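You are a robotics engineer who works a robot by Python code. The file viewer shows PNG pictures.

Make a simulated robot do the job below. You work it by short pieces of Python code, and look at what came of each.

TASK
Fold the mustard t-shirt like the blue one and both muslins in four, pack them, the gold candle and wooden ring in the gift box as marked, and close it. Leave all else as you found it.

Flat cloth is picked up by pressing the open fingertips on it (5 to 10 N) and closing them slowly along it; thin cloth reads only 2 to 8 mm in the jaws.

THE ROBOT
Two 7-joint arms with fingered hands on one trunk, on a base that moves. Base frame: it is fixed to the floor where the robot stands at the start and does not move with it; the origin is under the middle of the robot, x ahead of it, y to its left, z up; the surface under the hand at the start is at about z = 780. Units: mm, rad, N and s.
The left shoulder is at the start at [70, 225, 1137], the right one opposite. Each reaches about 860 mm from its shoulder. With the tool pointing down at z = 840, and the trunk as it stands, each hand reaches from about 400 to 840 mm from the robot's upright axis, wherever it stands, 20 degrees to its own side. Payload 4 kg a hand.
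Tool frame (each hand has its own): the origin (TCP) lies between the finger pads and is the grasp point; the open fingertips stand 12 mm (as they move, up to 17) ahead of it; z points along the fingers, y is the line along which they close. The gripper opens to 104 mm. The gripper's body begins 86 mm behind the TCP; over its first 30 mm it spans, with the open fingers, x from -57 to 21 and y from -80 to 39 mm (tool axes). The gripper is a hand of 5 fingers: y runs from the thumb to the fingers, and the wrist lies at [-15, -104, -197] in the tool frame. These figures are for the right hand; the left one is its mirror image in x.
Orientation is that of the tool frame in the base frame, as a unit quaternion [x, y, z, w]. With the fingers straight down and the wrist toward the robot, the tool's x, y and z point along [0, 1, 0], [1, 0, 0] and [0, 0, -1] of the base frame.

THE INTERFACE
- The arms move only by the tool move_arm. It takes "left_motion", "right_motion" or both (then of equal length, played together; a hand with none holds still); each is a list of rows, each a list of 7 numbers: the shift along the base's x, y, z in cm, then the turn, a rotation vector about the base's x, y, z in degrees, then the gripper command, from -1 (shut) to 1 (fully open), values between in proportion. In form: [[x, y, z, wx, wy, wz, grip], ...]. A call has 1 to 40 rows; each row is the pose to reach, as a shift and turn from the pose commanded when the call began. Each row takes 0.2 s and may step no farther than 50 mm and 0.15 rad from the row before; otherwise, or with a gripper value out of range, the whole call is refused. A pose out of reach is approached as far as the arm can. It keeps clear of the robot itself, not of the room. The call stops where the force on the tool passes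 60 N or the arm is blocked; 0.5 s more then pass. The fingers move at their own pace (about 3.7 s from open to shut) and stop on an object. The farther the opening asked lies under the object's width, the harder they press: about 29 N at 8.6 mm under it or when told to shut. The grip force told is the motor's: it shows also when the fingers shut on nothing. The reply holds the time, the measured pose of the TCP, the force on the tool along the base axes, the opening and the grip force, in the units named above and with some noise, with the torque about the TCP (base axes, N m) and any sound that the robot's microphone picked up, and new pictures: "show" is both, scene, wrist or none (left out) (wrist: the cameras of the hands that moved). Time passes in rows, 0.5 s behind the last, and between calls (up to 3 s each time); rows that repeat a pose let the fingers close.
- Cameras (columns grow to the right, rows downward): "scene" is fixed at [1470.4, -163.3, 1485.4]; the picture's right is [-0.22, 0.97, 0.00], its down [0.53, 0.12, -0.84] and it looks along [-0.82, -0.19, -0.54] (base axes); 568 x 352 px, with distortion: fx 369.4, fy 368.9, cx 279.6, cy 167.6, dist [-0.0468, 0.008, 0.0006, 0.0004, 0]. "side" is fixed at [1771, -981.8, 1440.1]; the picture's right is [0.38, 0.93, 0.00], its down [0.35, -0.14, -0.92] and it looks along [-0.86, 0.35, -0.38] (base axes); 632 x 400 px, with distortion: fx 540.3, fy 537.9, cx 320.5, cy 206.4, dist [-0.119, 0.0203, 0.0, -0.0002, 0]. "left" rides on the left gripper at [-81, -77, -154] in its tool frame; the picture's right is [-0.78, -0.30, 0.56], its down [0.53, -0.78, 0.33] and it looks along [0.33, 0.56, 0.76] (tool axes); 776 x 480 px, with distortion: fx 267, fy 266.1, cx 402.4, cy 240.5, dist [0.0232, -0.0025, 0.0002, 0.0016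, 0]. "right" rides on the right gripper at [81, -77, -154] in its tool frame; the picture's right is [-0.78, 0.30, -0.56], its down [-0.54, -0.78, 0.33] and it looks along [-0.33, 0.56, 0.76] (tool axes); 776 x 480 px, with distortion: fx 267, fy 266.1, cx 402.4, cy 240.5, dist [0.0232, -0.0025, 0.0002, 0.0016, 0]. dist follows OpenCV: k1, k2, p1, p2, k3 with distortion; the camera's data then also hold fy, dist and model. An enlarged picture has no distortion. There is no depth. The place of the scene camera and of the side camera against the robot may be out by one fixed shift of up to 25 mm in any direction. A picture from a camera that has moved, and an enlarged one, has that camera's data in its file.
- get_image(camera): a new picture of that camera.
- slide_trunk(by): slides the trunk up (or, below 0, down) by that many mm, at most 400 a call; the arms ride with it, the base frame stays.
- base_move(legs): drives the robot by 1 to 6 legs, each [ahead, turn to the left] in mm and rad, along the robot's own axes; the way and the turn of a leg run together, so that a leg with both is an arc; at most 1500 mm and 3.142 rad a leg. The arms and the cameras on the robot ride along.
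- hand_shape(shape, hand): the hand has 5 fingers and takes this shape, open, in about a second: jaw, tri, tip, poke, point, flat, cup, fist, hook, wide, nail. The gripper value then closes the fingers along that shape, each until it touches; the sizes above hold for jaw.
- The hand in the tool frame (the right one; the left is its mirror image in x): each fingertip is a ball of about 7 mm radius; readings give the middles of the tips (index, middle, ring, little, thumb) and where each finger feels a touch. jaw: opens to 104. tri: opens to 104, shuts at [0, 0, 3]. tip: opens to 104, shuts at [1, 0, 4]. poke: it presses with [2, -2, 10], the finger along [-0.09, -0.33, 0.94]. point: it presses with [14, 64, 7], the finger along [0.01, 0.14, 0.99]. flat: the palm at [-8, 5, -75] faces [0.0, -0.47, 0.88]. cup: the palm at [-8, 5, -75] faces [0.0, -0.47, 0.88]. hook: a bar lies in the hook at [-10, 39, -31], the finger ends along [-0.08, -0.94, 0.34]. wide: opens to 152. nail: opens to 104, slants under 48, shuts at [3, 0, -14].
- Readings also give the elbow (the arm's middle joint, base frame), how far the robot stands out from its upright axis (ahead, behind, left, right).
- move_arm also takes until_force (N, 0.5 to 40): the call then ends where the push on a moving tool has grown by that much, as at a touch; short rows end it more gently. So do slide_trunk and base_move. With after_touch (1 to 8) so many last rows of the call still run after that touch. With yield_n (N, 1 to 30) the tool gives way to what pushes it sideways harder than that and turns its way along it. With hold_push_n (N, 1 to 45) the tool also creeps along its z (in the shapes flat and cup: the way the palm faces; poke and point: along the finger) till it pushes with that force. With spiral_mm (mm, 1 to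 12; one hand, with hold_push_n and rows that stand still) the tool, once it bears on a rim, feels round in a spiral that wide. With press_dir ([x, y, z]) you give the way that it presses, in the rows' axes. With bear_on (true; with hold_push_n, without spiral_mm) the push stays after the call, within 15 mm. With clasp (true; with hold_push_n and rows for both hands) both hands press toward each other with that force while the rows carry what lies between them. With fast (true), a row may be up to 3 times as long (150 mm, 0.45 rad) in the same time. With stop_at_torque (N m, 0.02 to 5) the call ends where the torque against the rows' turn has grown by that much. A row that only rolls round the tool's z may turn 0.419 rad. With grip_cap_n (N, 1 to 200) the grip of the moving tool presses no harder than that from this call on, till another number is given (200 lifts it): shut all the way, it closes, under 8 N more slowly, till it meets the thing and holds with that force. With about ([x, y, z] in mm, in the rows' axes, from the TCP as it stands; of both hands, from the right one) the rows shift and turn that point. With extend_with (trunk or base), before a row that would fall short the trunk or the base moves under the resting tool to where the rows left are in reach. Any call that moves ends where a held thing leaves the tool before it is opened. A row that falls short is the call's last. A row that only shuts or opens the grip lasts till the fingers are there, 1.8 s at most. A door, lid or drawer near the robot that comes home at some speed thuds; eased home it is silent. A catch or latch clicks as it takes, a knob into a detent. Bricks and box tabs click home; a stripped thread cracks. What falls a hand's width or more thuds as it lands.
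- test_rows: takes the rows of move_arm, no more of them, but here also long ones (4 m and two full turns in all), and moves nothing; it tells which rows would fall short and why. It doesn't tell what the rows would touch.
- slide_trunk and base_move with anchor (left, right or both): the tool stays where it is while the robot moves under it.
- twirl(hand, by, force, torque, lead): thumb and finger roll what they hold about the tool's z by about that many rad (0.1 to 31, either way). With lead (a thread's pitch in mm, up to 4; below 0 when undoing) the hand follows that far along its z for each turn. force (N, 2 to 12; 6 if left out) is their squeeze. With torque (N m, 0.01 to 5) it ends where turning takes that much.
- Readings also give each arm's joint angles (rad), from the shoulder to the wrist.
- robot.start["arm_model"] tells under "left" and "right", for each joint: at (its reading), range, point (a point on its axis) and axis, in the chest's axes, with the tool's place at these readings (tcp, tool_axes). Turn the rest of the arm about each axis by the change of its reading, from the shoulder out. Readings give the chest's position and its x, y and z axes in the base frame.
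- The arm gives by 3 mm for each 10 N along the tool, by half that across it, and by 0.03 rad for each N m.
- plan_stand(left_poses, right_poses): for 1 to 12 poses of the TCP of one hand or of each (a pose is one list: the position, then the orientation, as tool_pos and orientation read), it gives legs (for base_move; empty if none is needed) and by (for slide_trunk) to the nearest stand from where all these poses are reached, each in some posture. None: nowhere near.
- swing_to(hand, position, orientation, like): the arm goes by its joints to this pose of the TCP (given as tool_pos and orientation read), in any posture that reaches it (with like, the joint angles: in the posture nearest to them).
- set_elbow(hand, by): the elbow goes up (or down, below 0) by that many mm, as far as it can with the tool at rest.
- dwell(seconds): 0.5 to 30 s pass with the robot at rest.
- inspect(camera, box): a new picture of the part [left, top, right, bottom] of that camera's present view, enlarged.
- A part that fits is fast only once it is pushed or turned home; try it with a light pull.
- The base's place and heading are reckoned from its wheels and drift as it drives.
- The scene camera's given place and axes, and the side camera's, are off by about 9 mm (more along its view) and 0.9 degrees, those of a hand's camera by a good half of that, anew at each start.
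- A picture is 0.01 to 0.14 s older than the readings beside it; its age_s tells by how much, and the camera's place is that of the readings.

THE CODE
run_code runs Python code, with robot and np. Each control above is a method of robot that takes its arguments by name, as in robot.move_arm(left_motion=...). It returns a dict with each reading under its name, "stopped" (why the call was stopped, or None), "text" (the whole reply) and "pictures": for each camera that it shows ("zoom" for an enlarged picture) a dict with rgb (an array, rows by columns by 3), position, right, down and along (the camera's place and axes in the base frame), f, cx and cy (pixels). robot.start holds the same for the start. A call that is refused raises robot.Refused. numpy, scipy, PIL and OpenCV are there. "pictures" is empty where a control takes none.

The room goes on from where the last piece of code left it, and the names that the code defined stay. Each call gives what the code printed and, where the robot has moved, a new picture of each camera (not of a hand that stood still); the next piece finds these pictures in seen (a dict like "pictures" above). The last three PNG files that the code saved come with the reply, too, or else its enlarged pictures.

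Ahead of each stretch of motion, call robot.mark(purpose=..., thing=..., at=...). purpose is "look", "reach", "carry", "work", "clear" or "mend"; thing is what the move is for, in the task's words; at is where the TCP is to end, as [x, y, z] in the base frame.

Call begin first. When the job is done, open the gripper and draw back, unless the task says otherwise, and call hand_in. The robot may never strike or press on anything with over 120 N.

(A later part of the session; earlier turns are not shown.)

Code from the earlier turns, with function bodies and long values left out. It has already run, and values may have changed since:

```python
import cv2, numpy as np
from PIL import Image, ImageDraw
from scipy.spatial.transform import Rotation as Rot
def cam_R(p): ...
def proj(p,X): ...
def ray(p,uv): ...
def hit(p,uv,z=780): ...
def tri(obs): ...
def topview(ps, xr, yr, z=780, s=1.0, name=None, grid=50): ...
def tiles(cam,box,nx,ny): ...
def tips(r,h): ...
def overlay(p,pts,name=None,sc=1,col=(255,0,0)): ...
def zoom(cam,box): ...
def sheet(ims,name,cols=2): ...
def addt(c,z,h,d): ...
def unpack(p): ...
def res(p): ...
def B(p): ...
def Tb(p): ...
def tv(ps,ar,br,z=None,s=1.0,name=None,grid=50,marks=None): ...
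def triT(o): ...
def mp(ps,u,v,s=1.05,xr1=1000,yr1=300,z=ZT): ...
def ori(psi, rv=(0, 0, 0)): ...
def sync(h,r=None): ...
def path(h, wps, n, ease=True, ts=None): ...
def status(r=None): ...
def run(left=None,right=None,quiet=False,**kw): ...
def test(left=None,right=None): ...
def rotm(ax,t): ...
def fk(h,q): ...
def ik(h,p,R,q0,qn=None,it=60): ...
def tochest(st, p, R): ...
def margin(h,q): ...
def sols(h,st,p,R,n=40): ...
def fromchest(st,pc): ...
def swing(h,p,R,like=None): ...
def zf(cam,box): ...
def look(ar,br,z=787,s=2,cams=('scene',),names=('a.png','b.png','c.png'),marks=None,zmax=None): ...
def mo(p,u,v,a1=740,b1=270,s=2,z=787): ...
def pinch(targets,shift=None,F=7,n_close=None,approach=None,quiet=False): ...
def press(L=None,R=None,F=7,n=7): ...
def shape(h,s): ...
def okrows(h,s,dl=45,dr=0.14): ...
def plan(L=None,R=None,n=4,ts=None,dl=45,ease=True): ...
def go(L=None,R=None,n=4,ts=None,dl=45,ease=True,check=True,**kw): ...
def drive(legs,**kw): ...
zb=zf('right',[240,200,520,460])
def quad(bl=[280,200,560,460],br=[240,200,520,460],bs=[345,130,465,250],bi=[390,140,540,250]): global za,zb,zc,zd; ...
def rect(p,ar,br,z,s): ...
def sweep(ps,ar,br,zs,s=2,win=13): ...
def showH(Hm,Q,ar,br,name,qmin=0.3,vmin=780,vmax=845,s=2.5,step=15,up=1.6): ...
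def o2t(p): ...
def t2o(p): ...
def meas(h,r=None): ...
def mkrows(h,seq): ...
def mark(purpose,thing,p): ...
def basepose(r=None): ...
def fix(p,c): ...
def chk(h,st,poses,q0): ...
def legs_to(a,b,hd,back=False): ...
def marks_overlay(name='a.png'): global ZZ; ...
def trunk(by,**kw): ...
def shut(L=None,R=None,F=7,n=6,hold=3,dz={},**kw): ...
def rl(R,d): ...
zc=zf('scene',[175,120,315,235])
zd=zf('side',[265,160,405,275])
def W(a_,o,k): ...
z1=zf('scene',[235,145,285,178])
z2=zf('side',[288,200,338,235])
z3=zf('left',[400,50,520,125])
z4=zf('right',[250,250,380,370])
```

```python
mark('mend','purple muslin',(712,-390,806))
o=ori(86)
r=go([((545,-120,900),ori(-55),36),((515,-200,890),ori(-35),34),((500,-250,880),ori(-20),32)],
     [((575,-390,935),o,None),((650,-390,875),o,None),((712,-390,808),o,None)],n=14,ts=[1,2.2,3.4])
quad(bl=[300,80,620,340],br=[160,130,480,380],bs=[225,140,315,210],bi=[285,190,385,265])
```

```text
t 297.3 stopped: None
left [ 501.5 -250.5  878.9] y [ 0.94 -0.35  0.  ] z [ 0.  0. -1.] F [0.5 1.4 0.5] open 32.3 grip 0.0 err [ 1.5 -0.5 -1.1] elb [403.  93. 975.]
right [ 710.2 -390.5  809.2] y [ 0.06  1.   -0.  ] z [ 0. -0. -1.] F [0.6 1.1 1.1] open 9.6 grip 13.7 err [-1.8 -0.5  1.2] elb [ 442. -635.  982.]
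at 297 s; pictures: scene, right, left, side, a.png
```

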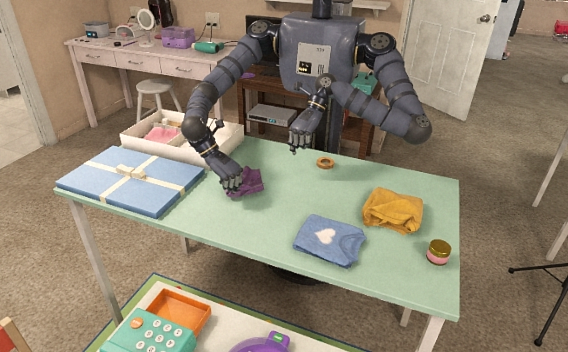

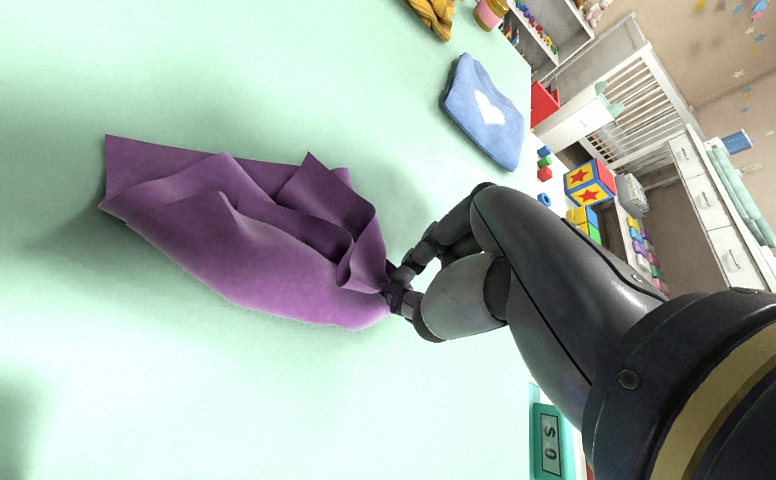

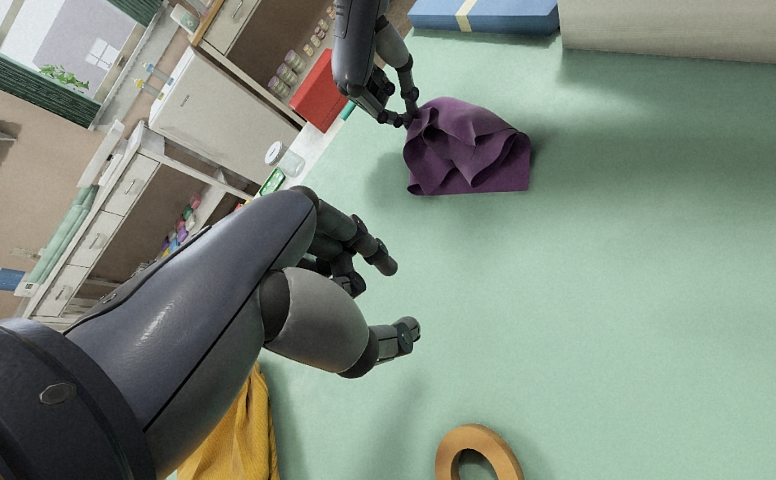

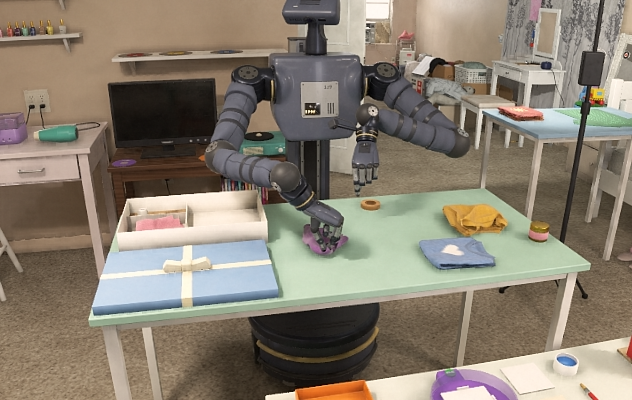

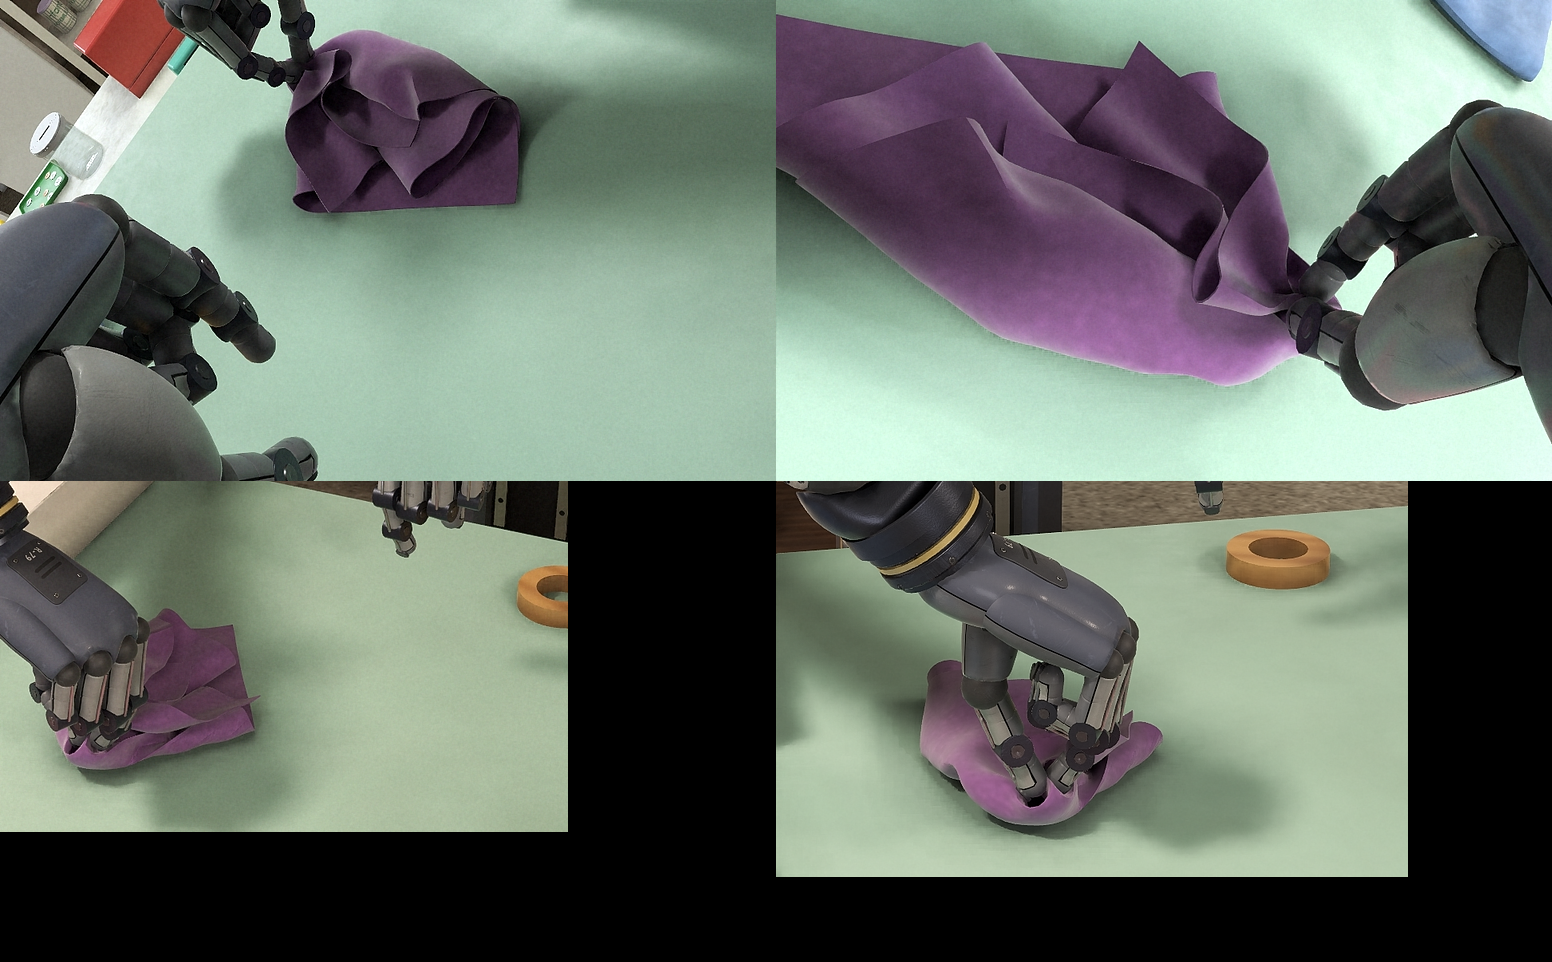

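```python
z1=zf('left',[395,85,545,205]);z2=zf('right',[85,115,405,340]);z3=zf('scene',[222,160,272,200]);z4=zf('side',[298,215,356,260])
Image.fromarray(z1['rgb']).resize((1552,960),Image.LANCZOS).save('a.png')
Image.fromarray(z2['rgb']).resize((1552,960),Image.LANCZOS).save('b.png')
```

```text
at 297 s; pictures: a.png, b.png
```

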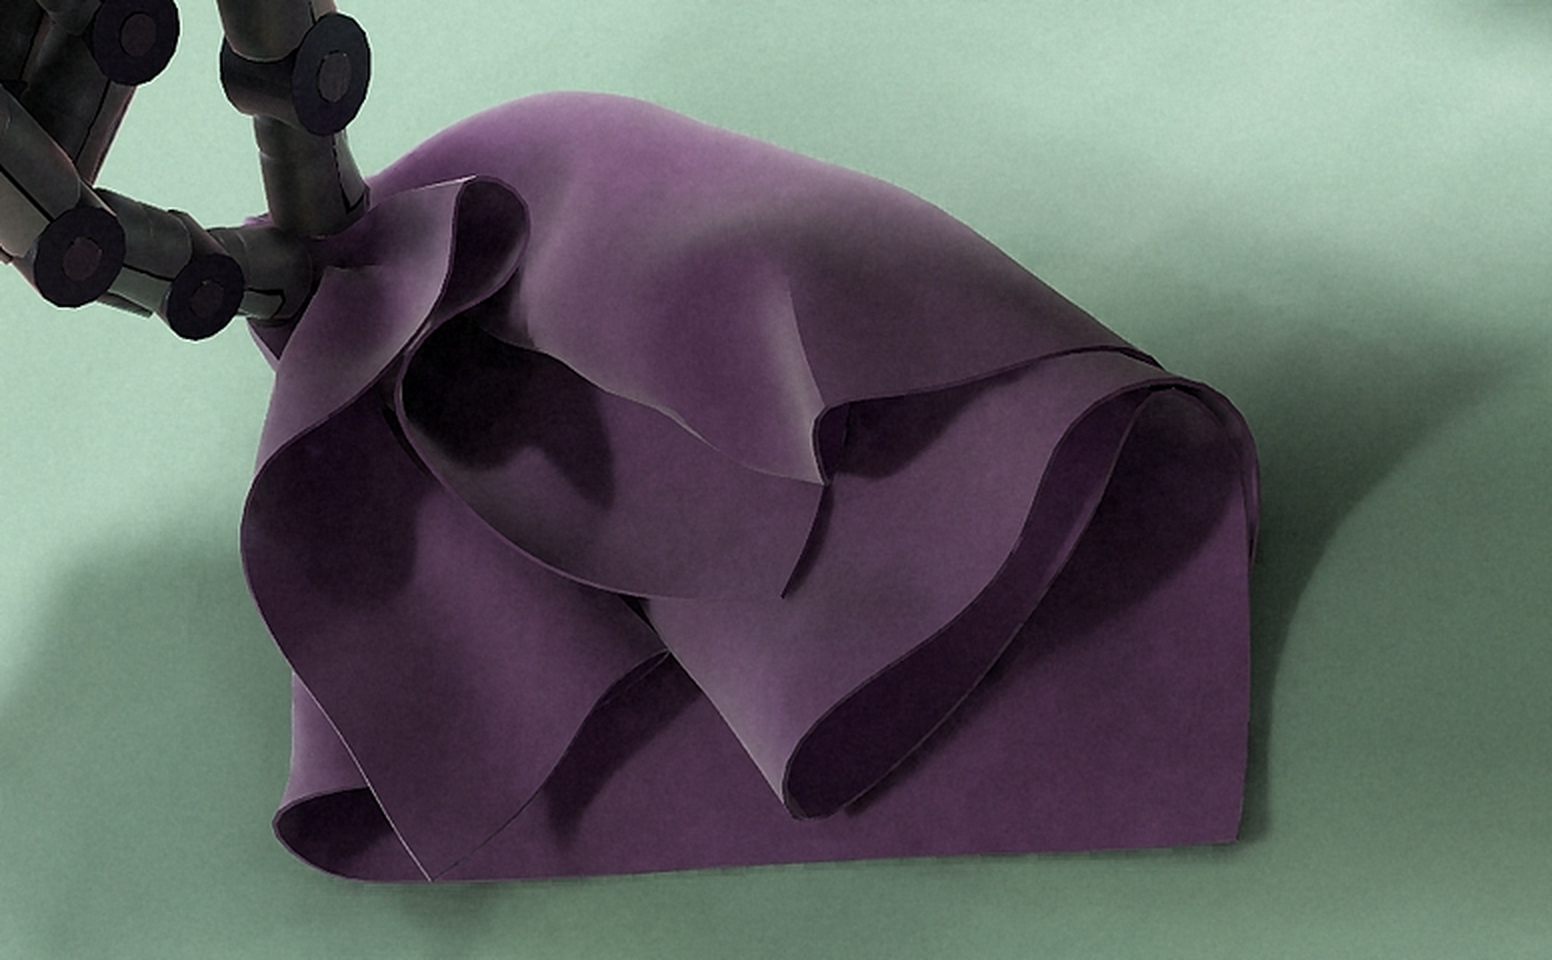

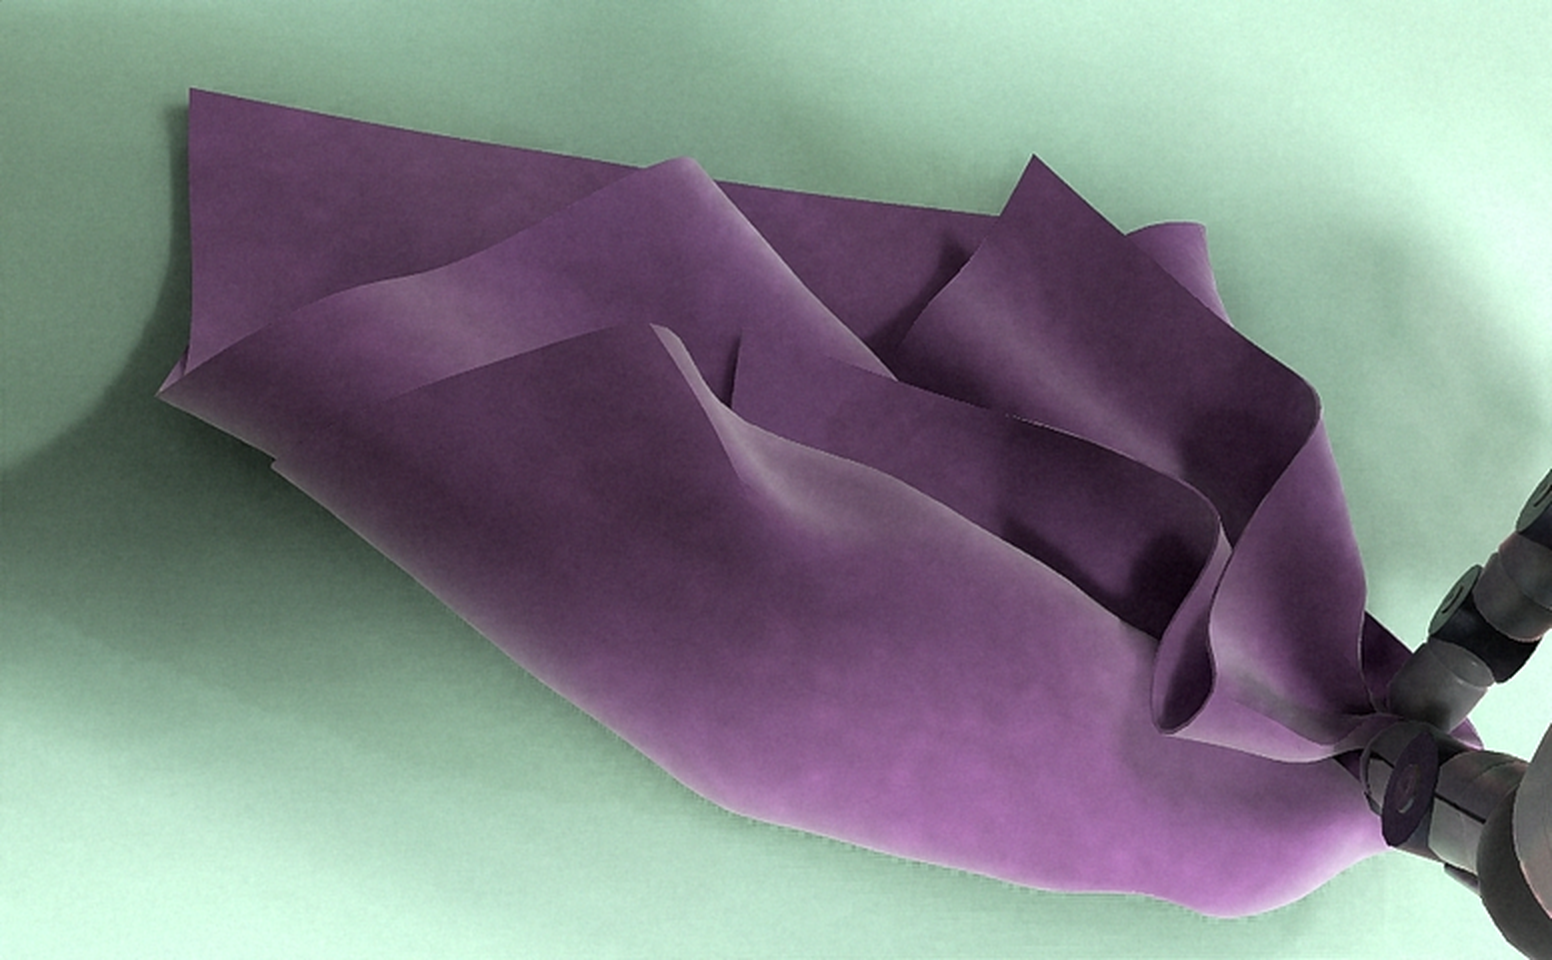

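```python
h2=lambda u,v:(u/2,v/2)
print('A',triT([(z1,h2(1238,842)),(z2,h2(190,88))]))
print('B',triT([(z1,h2(430,881)),(z2,h2(1034,153))]))
print('C',triT([(z1,h2(784,597)),(z2,h2(740,340))]))
print('loop1',triT([(z1,h2(275,825)),(z2,h2(1203,226))]))
print('loop2',triT([(z1,h2(668,652)),(z2,h2(890,360))]))
print('bend',triT([(z1,h2(243,520)),(z2,h2(1320,400))]))
print('tube',triT([(z1,h2(795,812)),(z2,h2(688,158))]))
sheet([Image.fromarray(z['rgb']) for z in(z3,z4)],'a.png')
tv([z2],(500,740),(-470,-300),z=783,s=4,name='b.png')
```

```text
A (array([ 526.5, -383. ,  782.3]), [array([-2.4,  0.8]), array([-2.8,  0.3])])
B (array([ 611.5, -323.6,  793.8]), [array([-0.2,  0. ]), array([-0.2,  0.1])])
C (array([ 594.5, -381.7,  793.1]), [array([ 0.2, -0. ]), array([ 0.2, -0. ])])
loop1 (array([ 642. , -316.7,  795.1]), [array([-0.3, -0. ]), array([-0.2,  0.1])])
loop2 (array([ 610.8, -369.4,  786.3]), [array([-2.1,  0.3]), array([-1.9,  0.6])])
bend (array([ 670.5, -349.3,  812.5]), [array([-0.3, -0. ]), array([-0.3,  0.1])])
tube (array([ 573.3, -358.4,  789.7]), [array([-1.7,  0.3]), array([-1.6,  0.4])])
at 297 s; pictures: a.png, b.png
```

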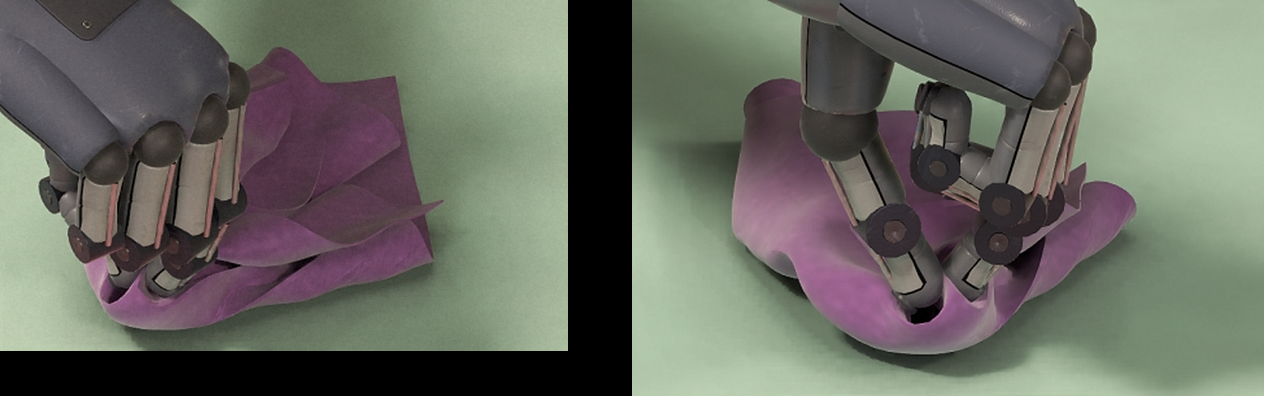

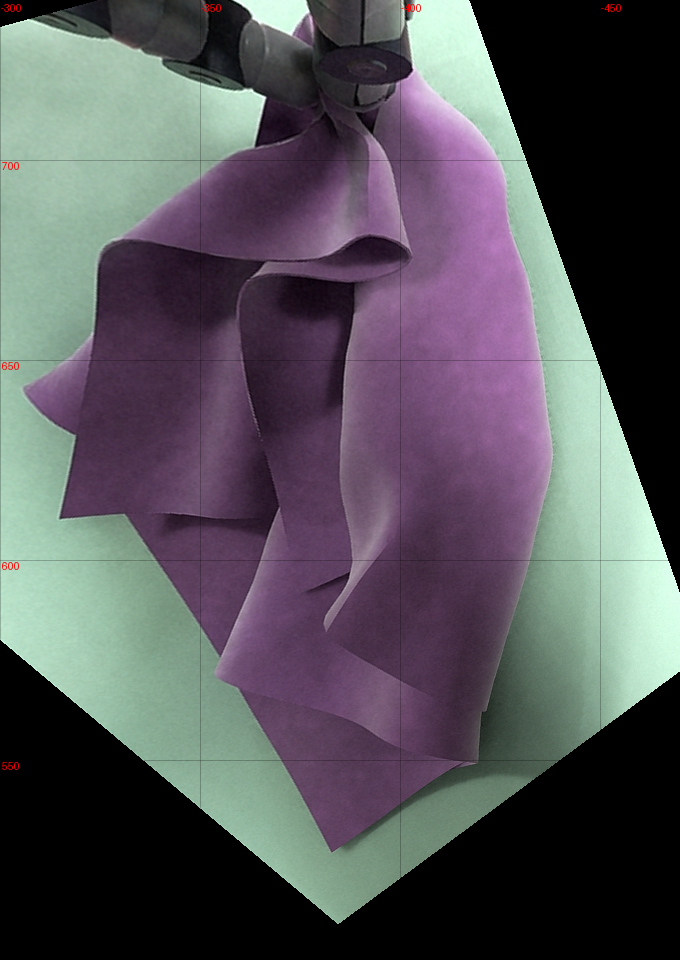

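```python
mark('mend','purple muslin',(612,-305,850))
o=ori(86)
r=go(R=[((712,-390,809),o,22),((712,-390,811),o,25),((710,-395,850),o,28)],n=7,ts=[2.5,4,7],quiet=True,ease=False)
r=go([((520,-240,880),ori(-35),30),((570,-265,868),ori(-55),28),((608,-305,850),ori(-62),26)],
     [((680,-440,885),ori(75),28),((590,-490,895),ori(50),26),((520,-490,890),ori(25),24)],n=11,ts=[1,2.2,3.4])
z1=zf('left',[290,170,500,350]);z2=zf('right',[150,80,450,300]);z3=zf('scene',[222,160,282,205]);z4=zf('side',[298,215,366,265])
sheet([Image.fromarray(z['rgb']) for z in(z1,z2,z3,z4)],'a.png')
```

```text
t 302.5 stopped: None
left [ 609.2 -305.3  849.2] y [ 0.47 -0.88 -0.01] z [ 0.    0.01 -1.  ] F [ 0.3 -0.   0.2] open 25.9 grip 0.1 err [ 1.2 -0.3 -0.8] elb [435.  66. 999.]
right [ 517.7 -490.6  891.6] y [0.91 0.42 0.  ] z [ 0.  0. -1.] F [1.  1.1 1.4] open 24.3 grip 0.1 err [-2.3 -0.6  1.6] elb [ 285. -810. 1004.]
at 302 s; pictures: scene, right, left, side, a.png
```

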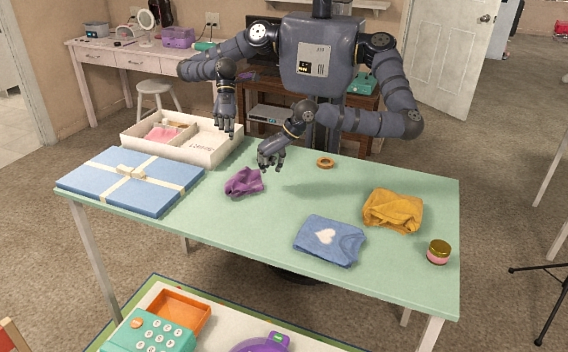

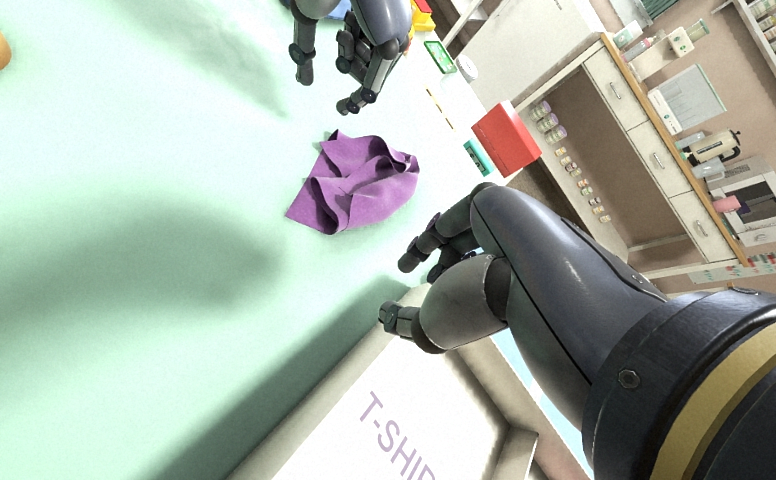

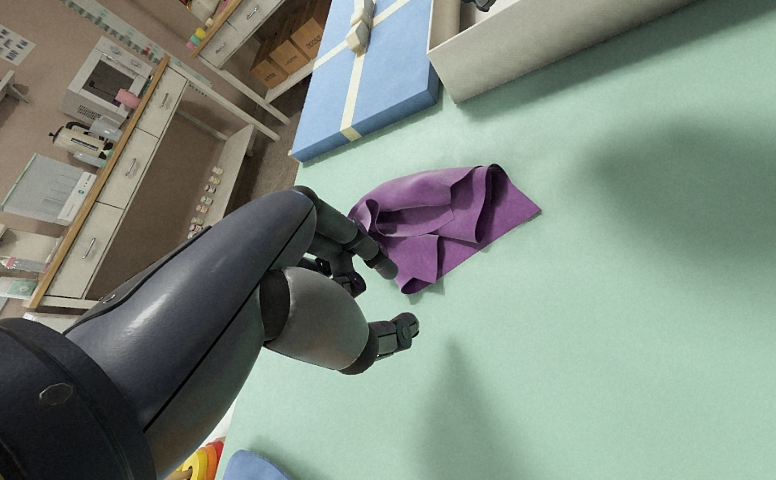

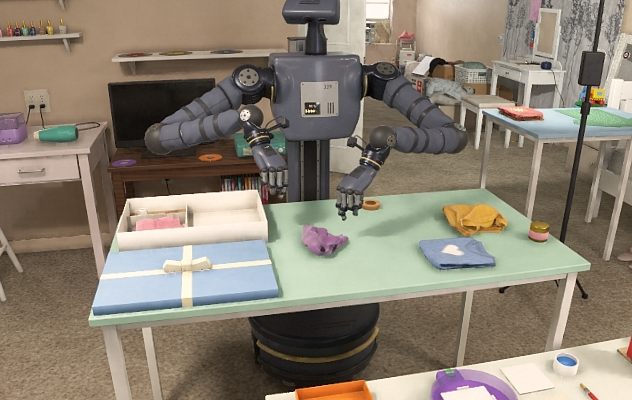

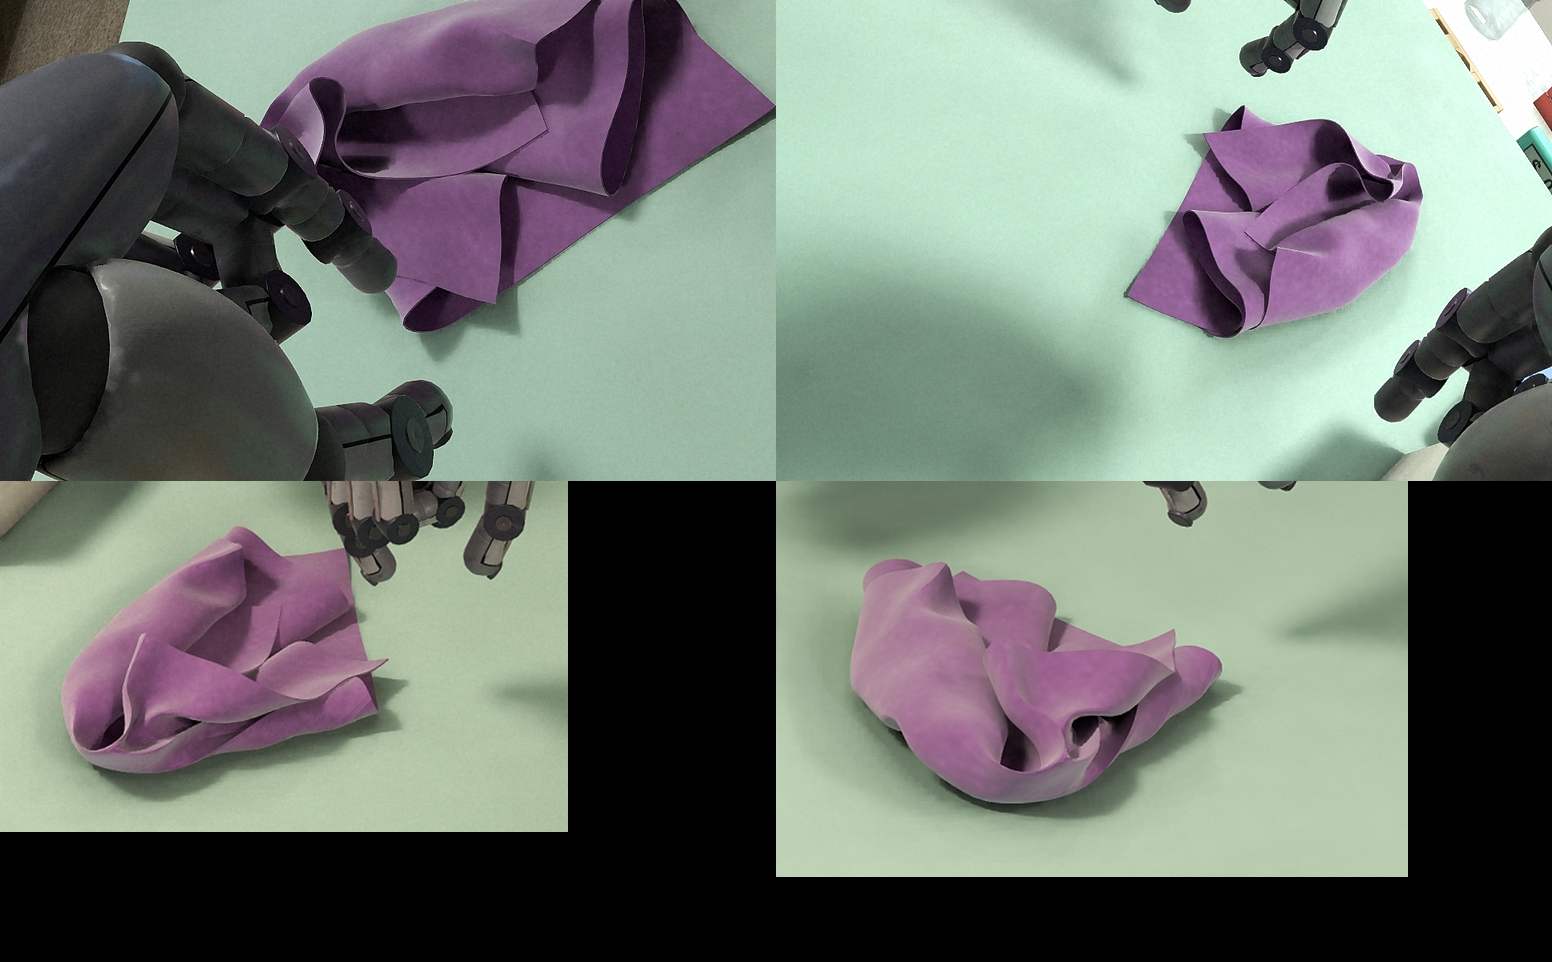

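```python
print('B hands',triT([(z1,(496,303)),(z2,(1203-776,133))]))
print('B fixed',triT([(z3,(389,659-481)),(z4,(1174-776,629-481))]))
print('B all',triT([(z1,(496,303)),(z2,(1203-776,133)),(z3,(389,659-481)),(z4,(1174-776,629-481))]))
print('A',triT([(z1,(776,107)),(z2,(1125-776,296))]),triT([(z2,(1125-776,296)),(z3,(346,548-481))]))
tv([z1],(520,700),(-440,-280),z=794,s=5,name='a.png',grid=20)
```

```text
B hands (array([ 609.5, -324.1,  791.8]), [array([-1. , -0.4]), array([-0.6,  0.2])])
B fixed (array([ 606.3, -321.3,  793.9]), [array([-0., -0.]), array([0., 0.])])
B all (array([ 607.8, -322.8,  794.3]), [array([0.2, 2. ]), array([-3.3, -4. ]), array([-4.8,  0.3]), array([-3.1,  1.1])])
A (array([ 525.7, -382.7,  782.6]), [array([-0.2, -0.1]), array([-0.1,  0. ])]) (array([ 524.2, -381.3,  784.2]), [array([-4.4, -2.6]), array([-4.8,  0.4])])
at 302 s; pictures: a.png
```

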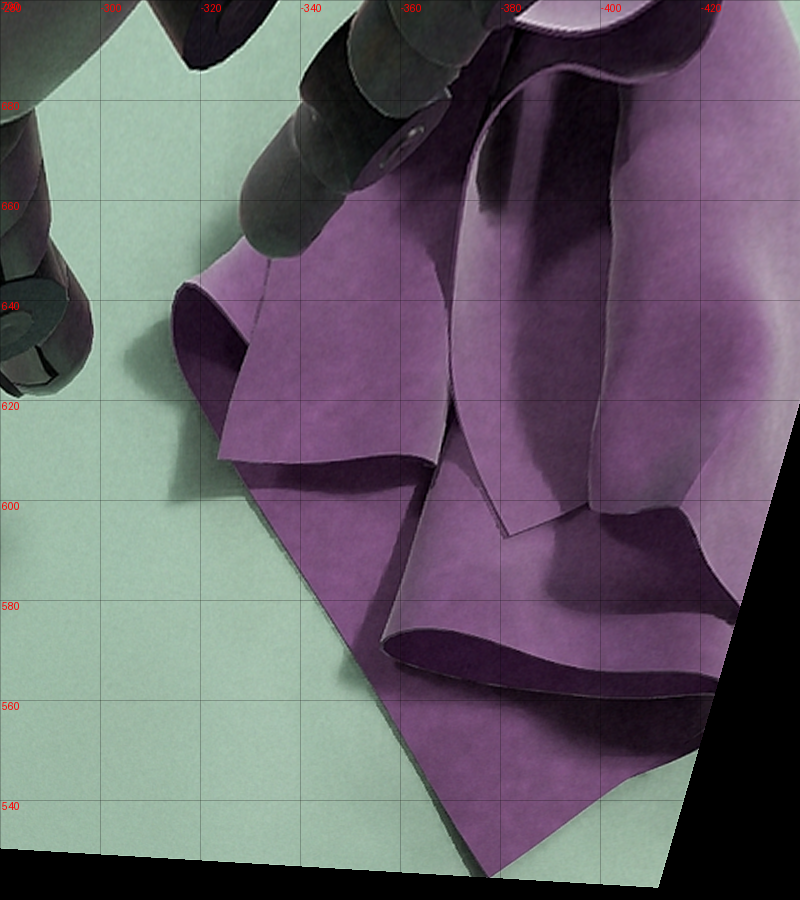

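```python
PB=np.array([608.5,-323.5,0]);dB=np.array([np.cos(np.radians(-52)),np.sin(np.radians(-52)),0])
oB=ori(-52)*Rot.from_rotvec(np.radians([-30,0,0]))
print(np.round(oB.as_matrix(),2))
mark('mend','purple muslin',PB+dB*19+[0,0,803])
r=go([(PB-dB*10+[0,0,825],oB,20),(PB-dB*2+[0,0,804],oB,20),(PB+dB*19+[0,0,803],oB,20)],n=11,ts=[3,5,8])
print(np.round([Tb(p) for p in r['left_fingertips']],1))
z1=zf('left',[340,220,480,350]);z2=zf('right',[280,90,380,190]);z3=zf('scene',[240,165,285,200]);z4=zf('side',[318,218,368,255])
sheet([Image.fromarray(z['rgb']) for z in(z1,z2,z3,z4)],'a.png')
```

```text
[[ 0.79  0.53  0.31]
 [ 0.62 -0.68 -0.39]
 [ 0.    0.5  -0.87]]
t 305.2 stopped: None
left [ 621.5 -338.6  801.7] y [ 0.53 -0.69  0.49] z [ 0.31 -0.38 -0.87] F [ 0.6 -0.1 -0.8] open 18.9 grip 0.0 err [ 1.3 -0.1 -1.3] elb [350.  79. 909.]
right [ 518.1 -490.5  891.4] y [0.91 0.42 0.  ] z [ 0.  0. -1.] F [0.6 1.2 1.9] open 24.3 grip 0.1 err [-1.9 -0.5  1.4] elb [ 286. -810. 1004.]
[[ -2.3  16.8   4.2]
 [  8.1  -2.5 -47. ]
 [ 25.9  -2.8 -56.1]
 [ 37.   -3.  -62. ]
 [  3.  -17.5   3. ]]
at 305 s; pictures: scene, left, side, a.png
```

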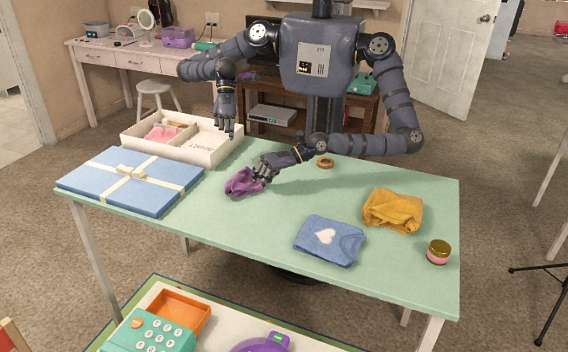

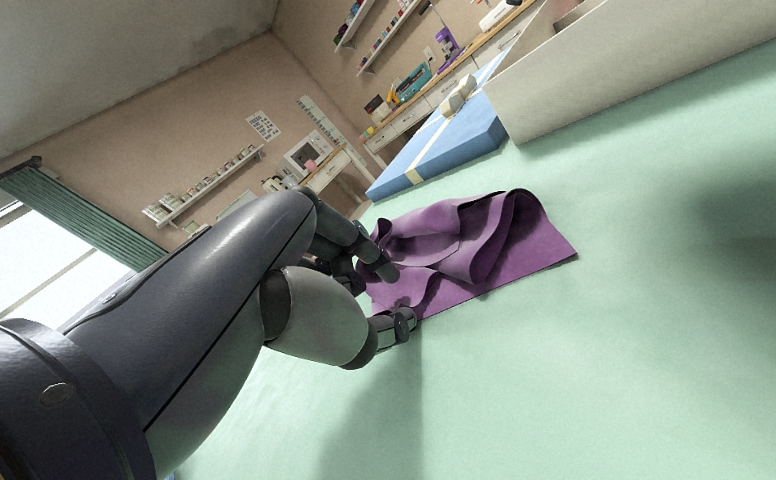

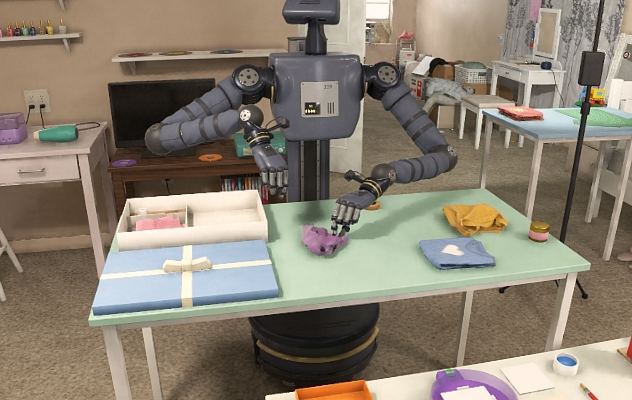

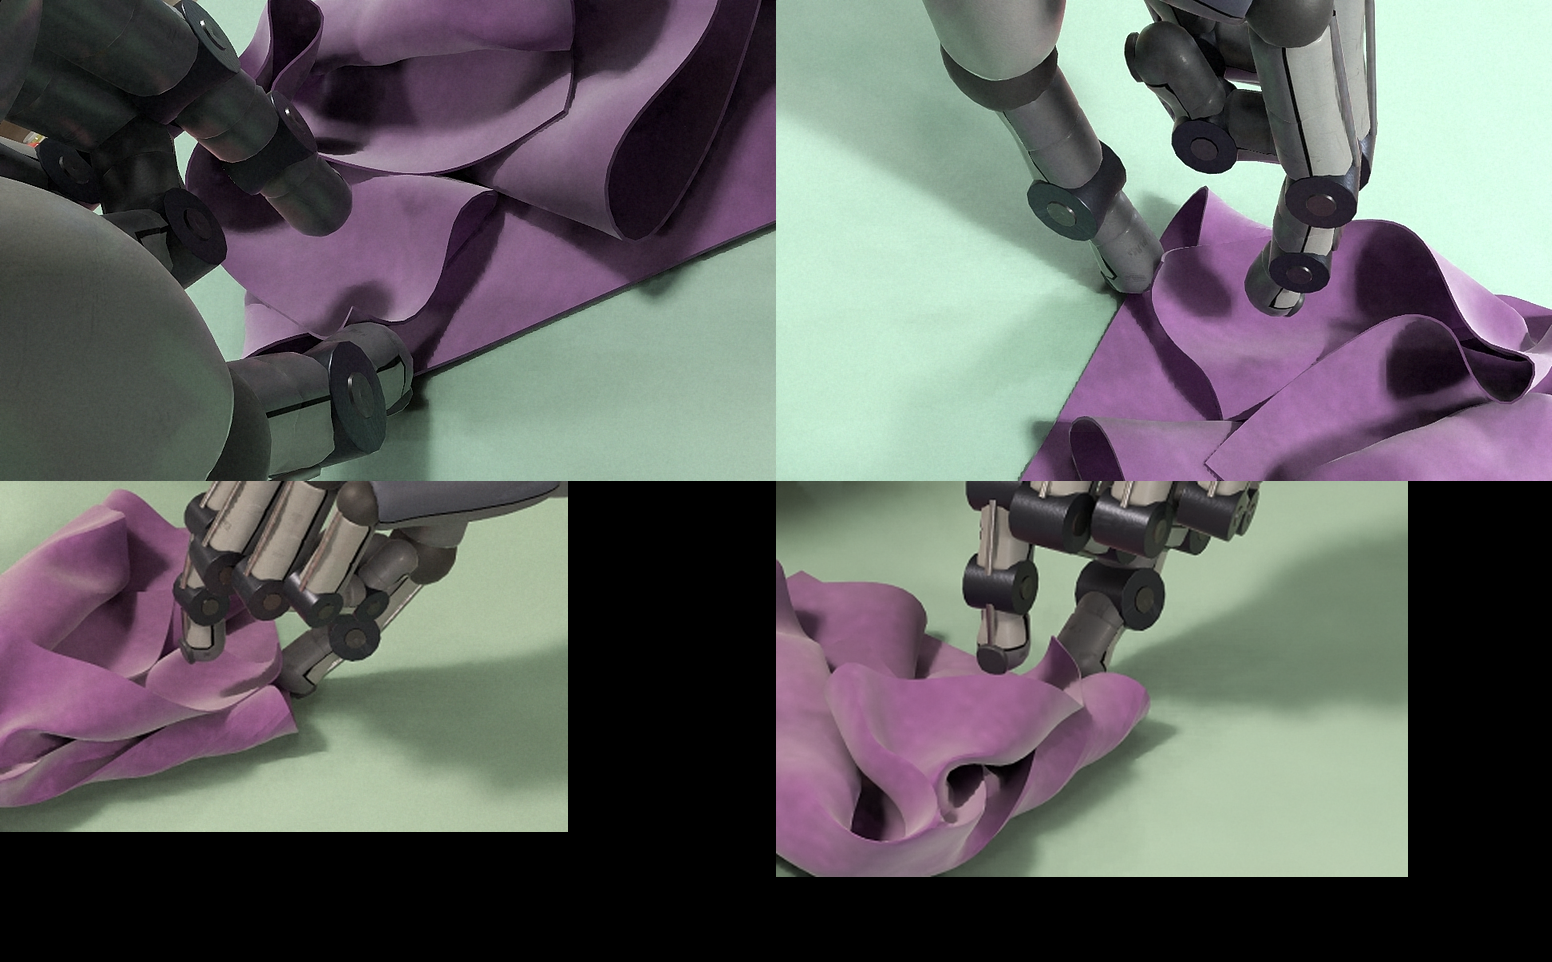

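```python
p=PB+dB*16+[0,0,799.5]
r=go([(p,oB,0),(p,oB,0)],n=7,ts=[4,7],ease=False,grip_cap_n=14)
z1=zf('left',[340,220,480,350]);z2=zf('right',[280,90,380,190]);z3=zf('scene',[240,165,285,200]);z4=zf('side',[318,218,368,255])
sheet([Image.fromarray(z['rgb']) for z in(z1,z2,z3,z4)],'a.png')
```

```text
t 308.2 stopped: None
left [ 619.8 -336.5  798.6] y [ 0.53 -0.69  0.49] z [ 0.31 -0.38 -0.87] F [ 0.9 -0.  -0.5] open 0.0 grip 13.8 err [ 1.5 -0.4 -0.9] elb [347.  81. 908.]
right [ 518.1 -490.5  891.4] y [0.91 0.42 0.  ] z [ 0.  0. -1.] F [0.7 1.2 1.9] open 24.3 grip 0.0 err [-1.9 -0.5  1.4] elb [ 286. -810. 1004.]
at 308 s; pictures: scene, left, side, a.png
```

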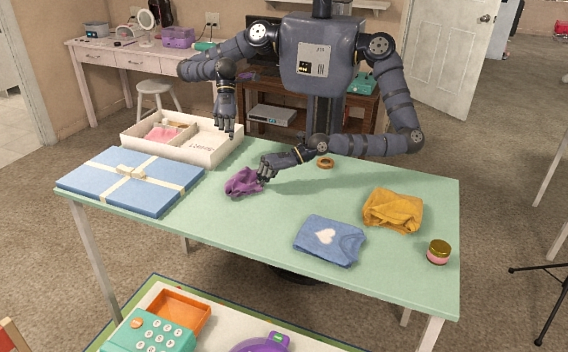

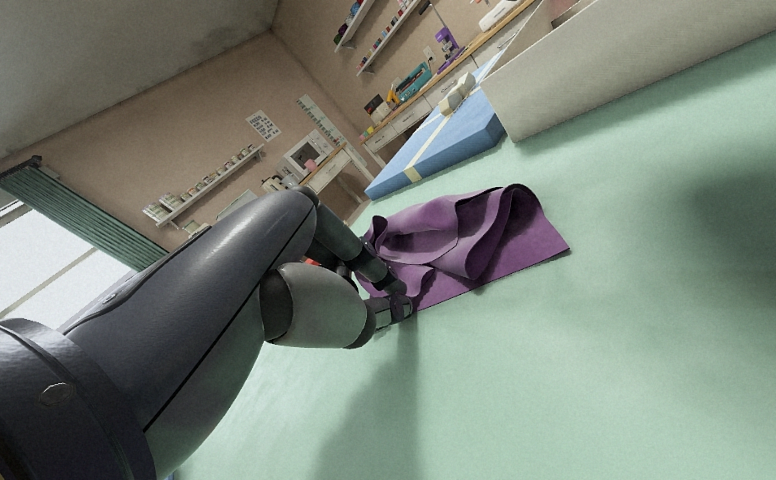

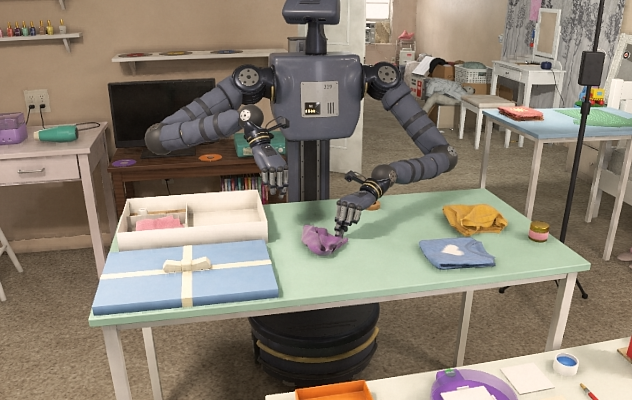

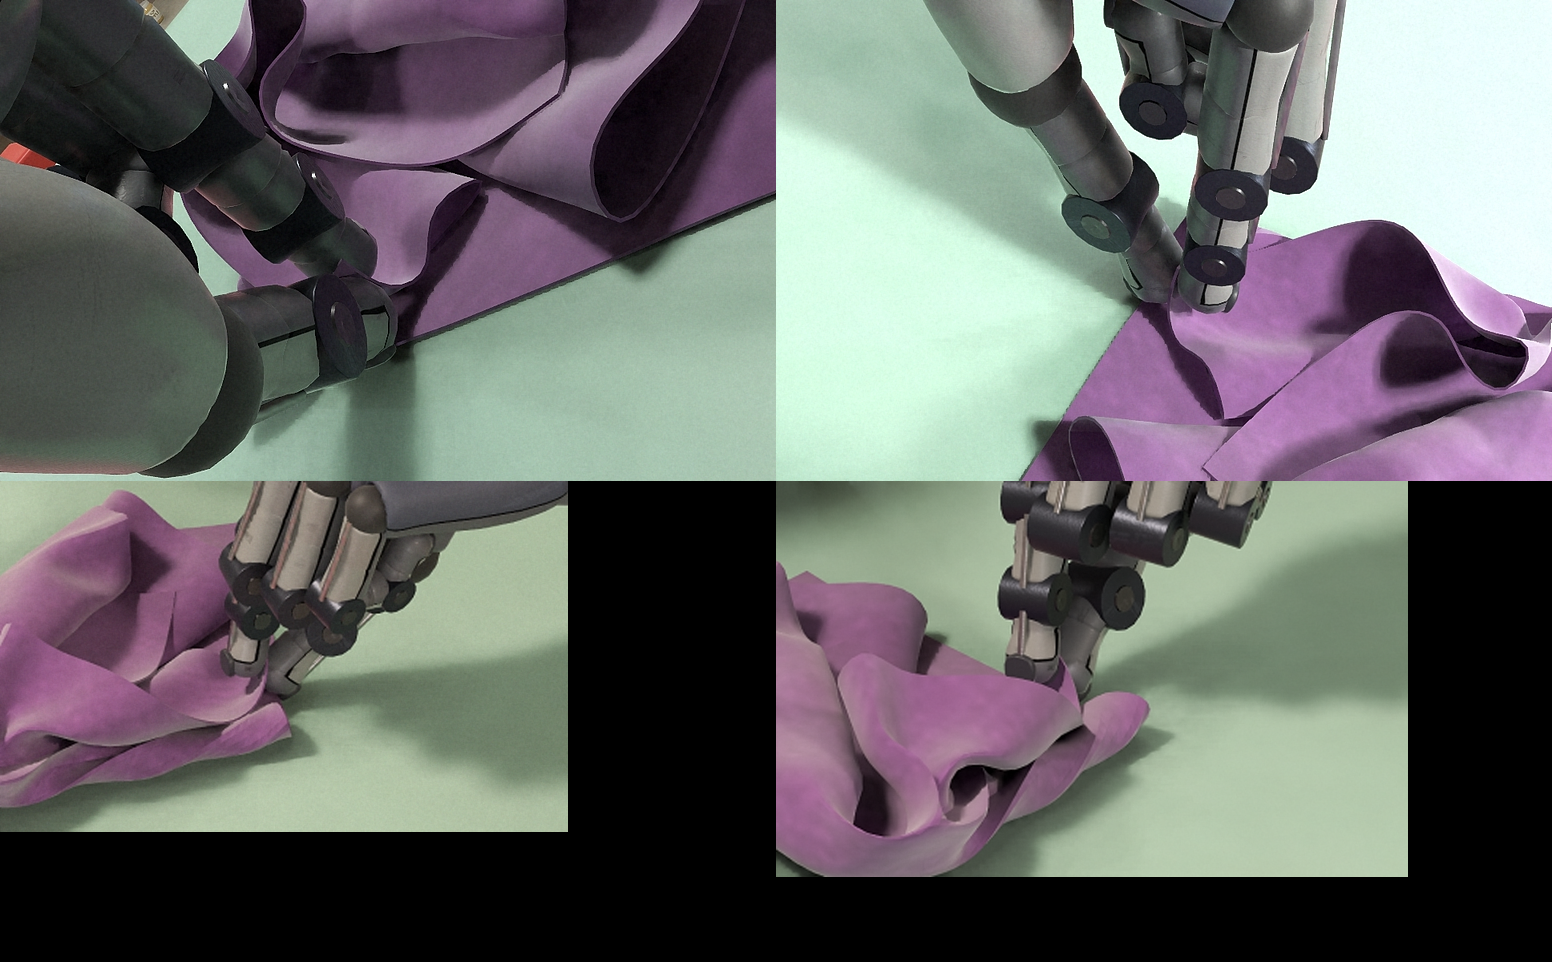

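```python
oB2=ori(-55)*Rot.from_rotvec(np.radians([-15,0,0]))
mark('mend','purple muslin',(635,-255,845))
r=go([((618,-325,815),oB,0),((635,-255,845),oB2,0)],n=7,ts=[1.3,4])
z1=zf('left',[330,160,600,360]);z2=zf('right',[250,40,430,240]);z3=zf('scene',[222,155,302,210]);z4=zf('side',[298,205,388,265])
sheet([Image.fromarray(z['rgb']) for z in(z1,z2,z3,z4)],'a.png')
```

```text
t 310.1 stopped: None
left [ 636.2 -255.4  843.9] y [ 0.55 -0.79  0.26] z [ 0.15 -0.21 -0.97] F [-0.5 -1.2  0.5] open 0.0 grip 13.8 err [ 1.2 -0.4 -1.1] elb [383. 132. 996.]
right [ 518.1 -490.4  891.4] y [0.91 0.42 0.  ] z [ 0.  0. -1.] F [0.  1.1 2.3] open 24.3 grip 0.0 err [-1.9 -0.4  1.4] elb [ 286. -810. 1004.]
at 310 s; pictures: scene, left, side, a.png
```

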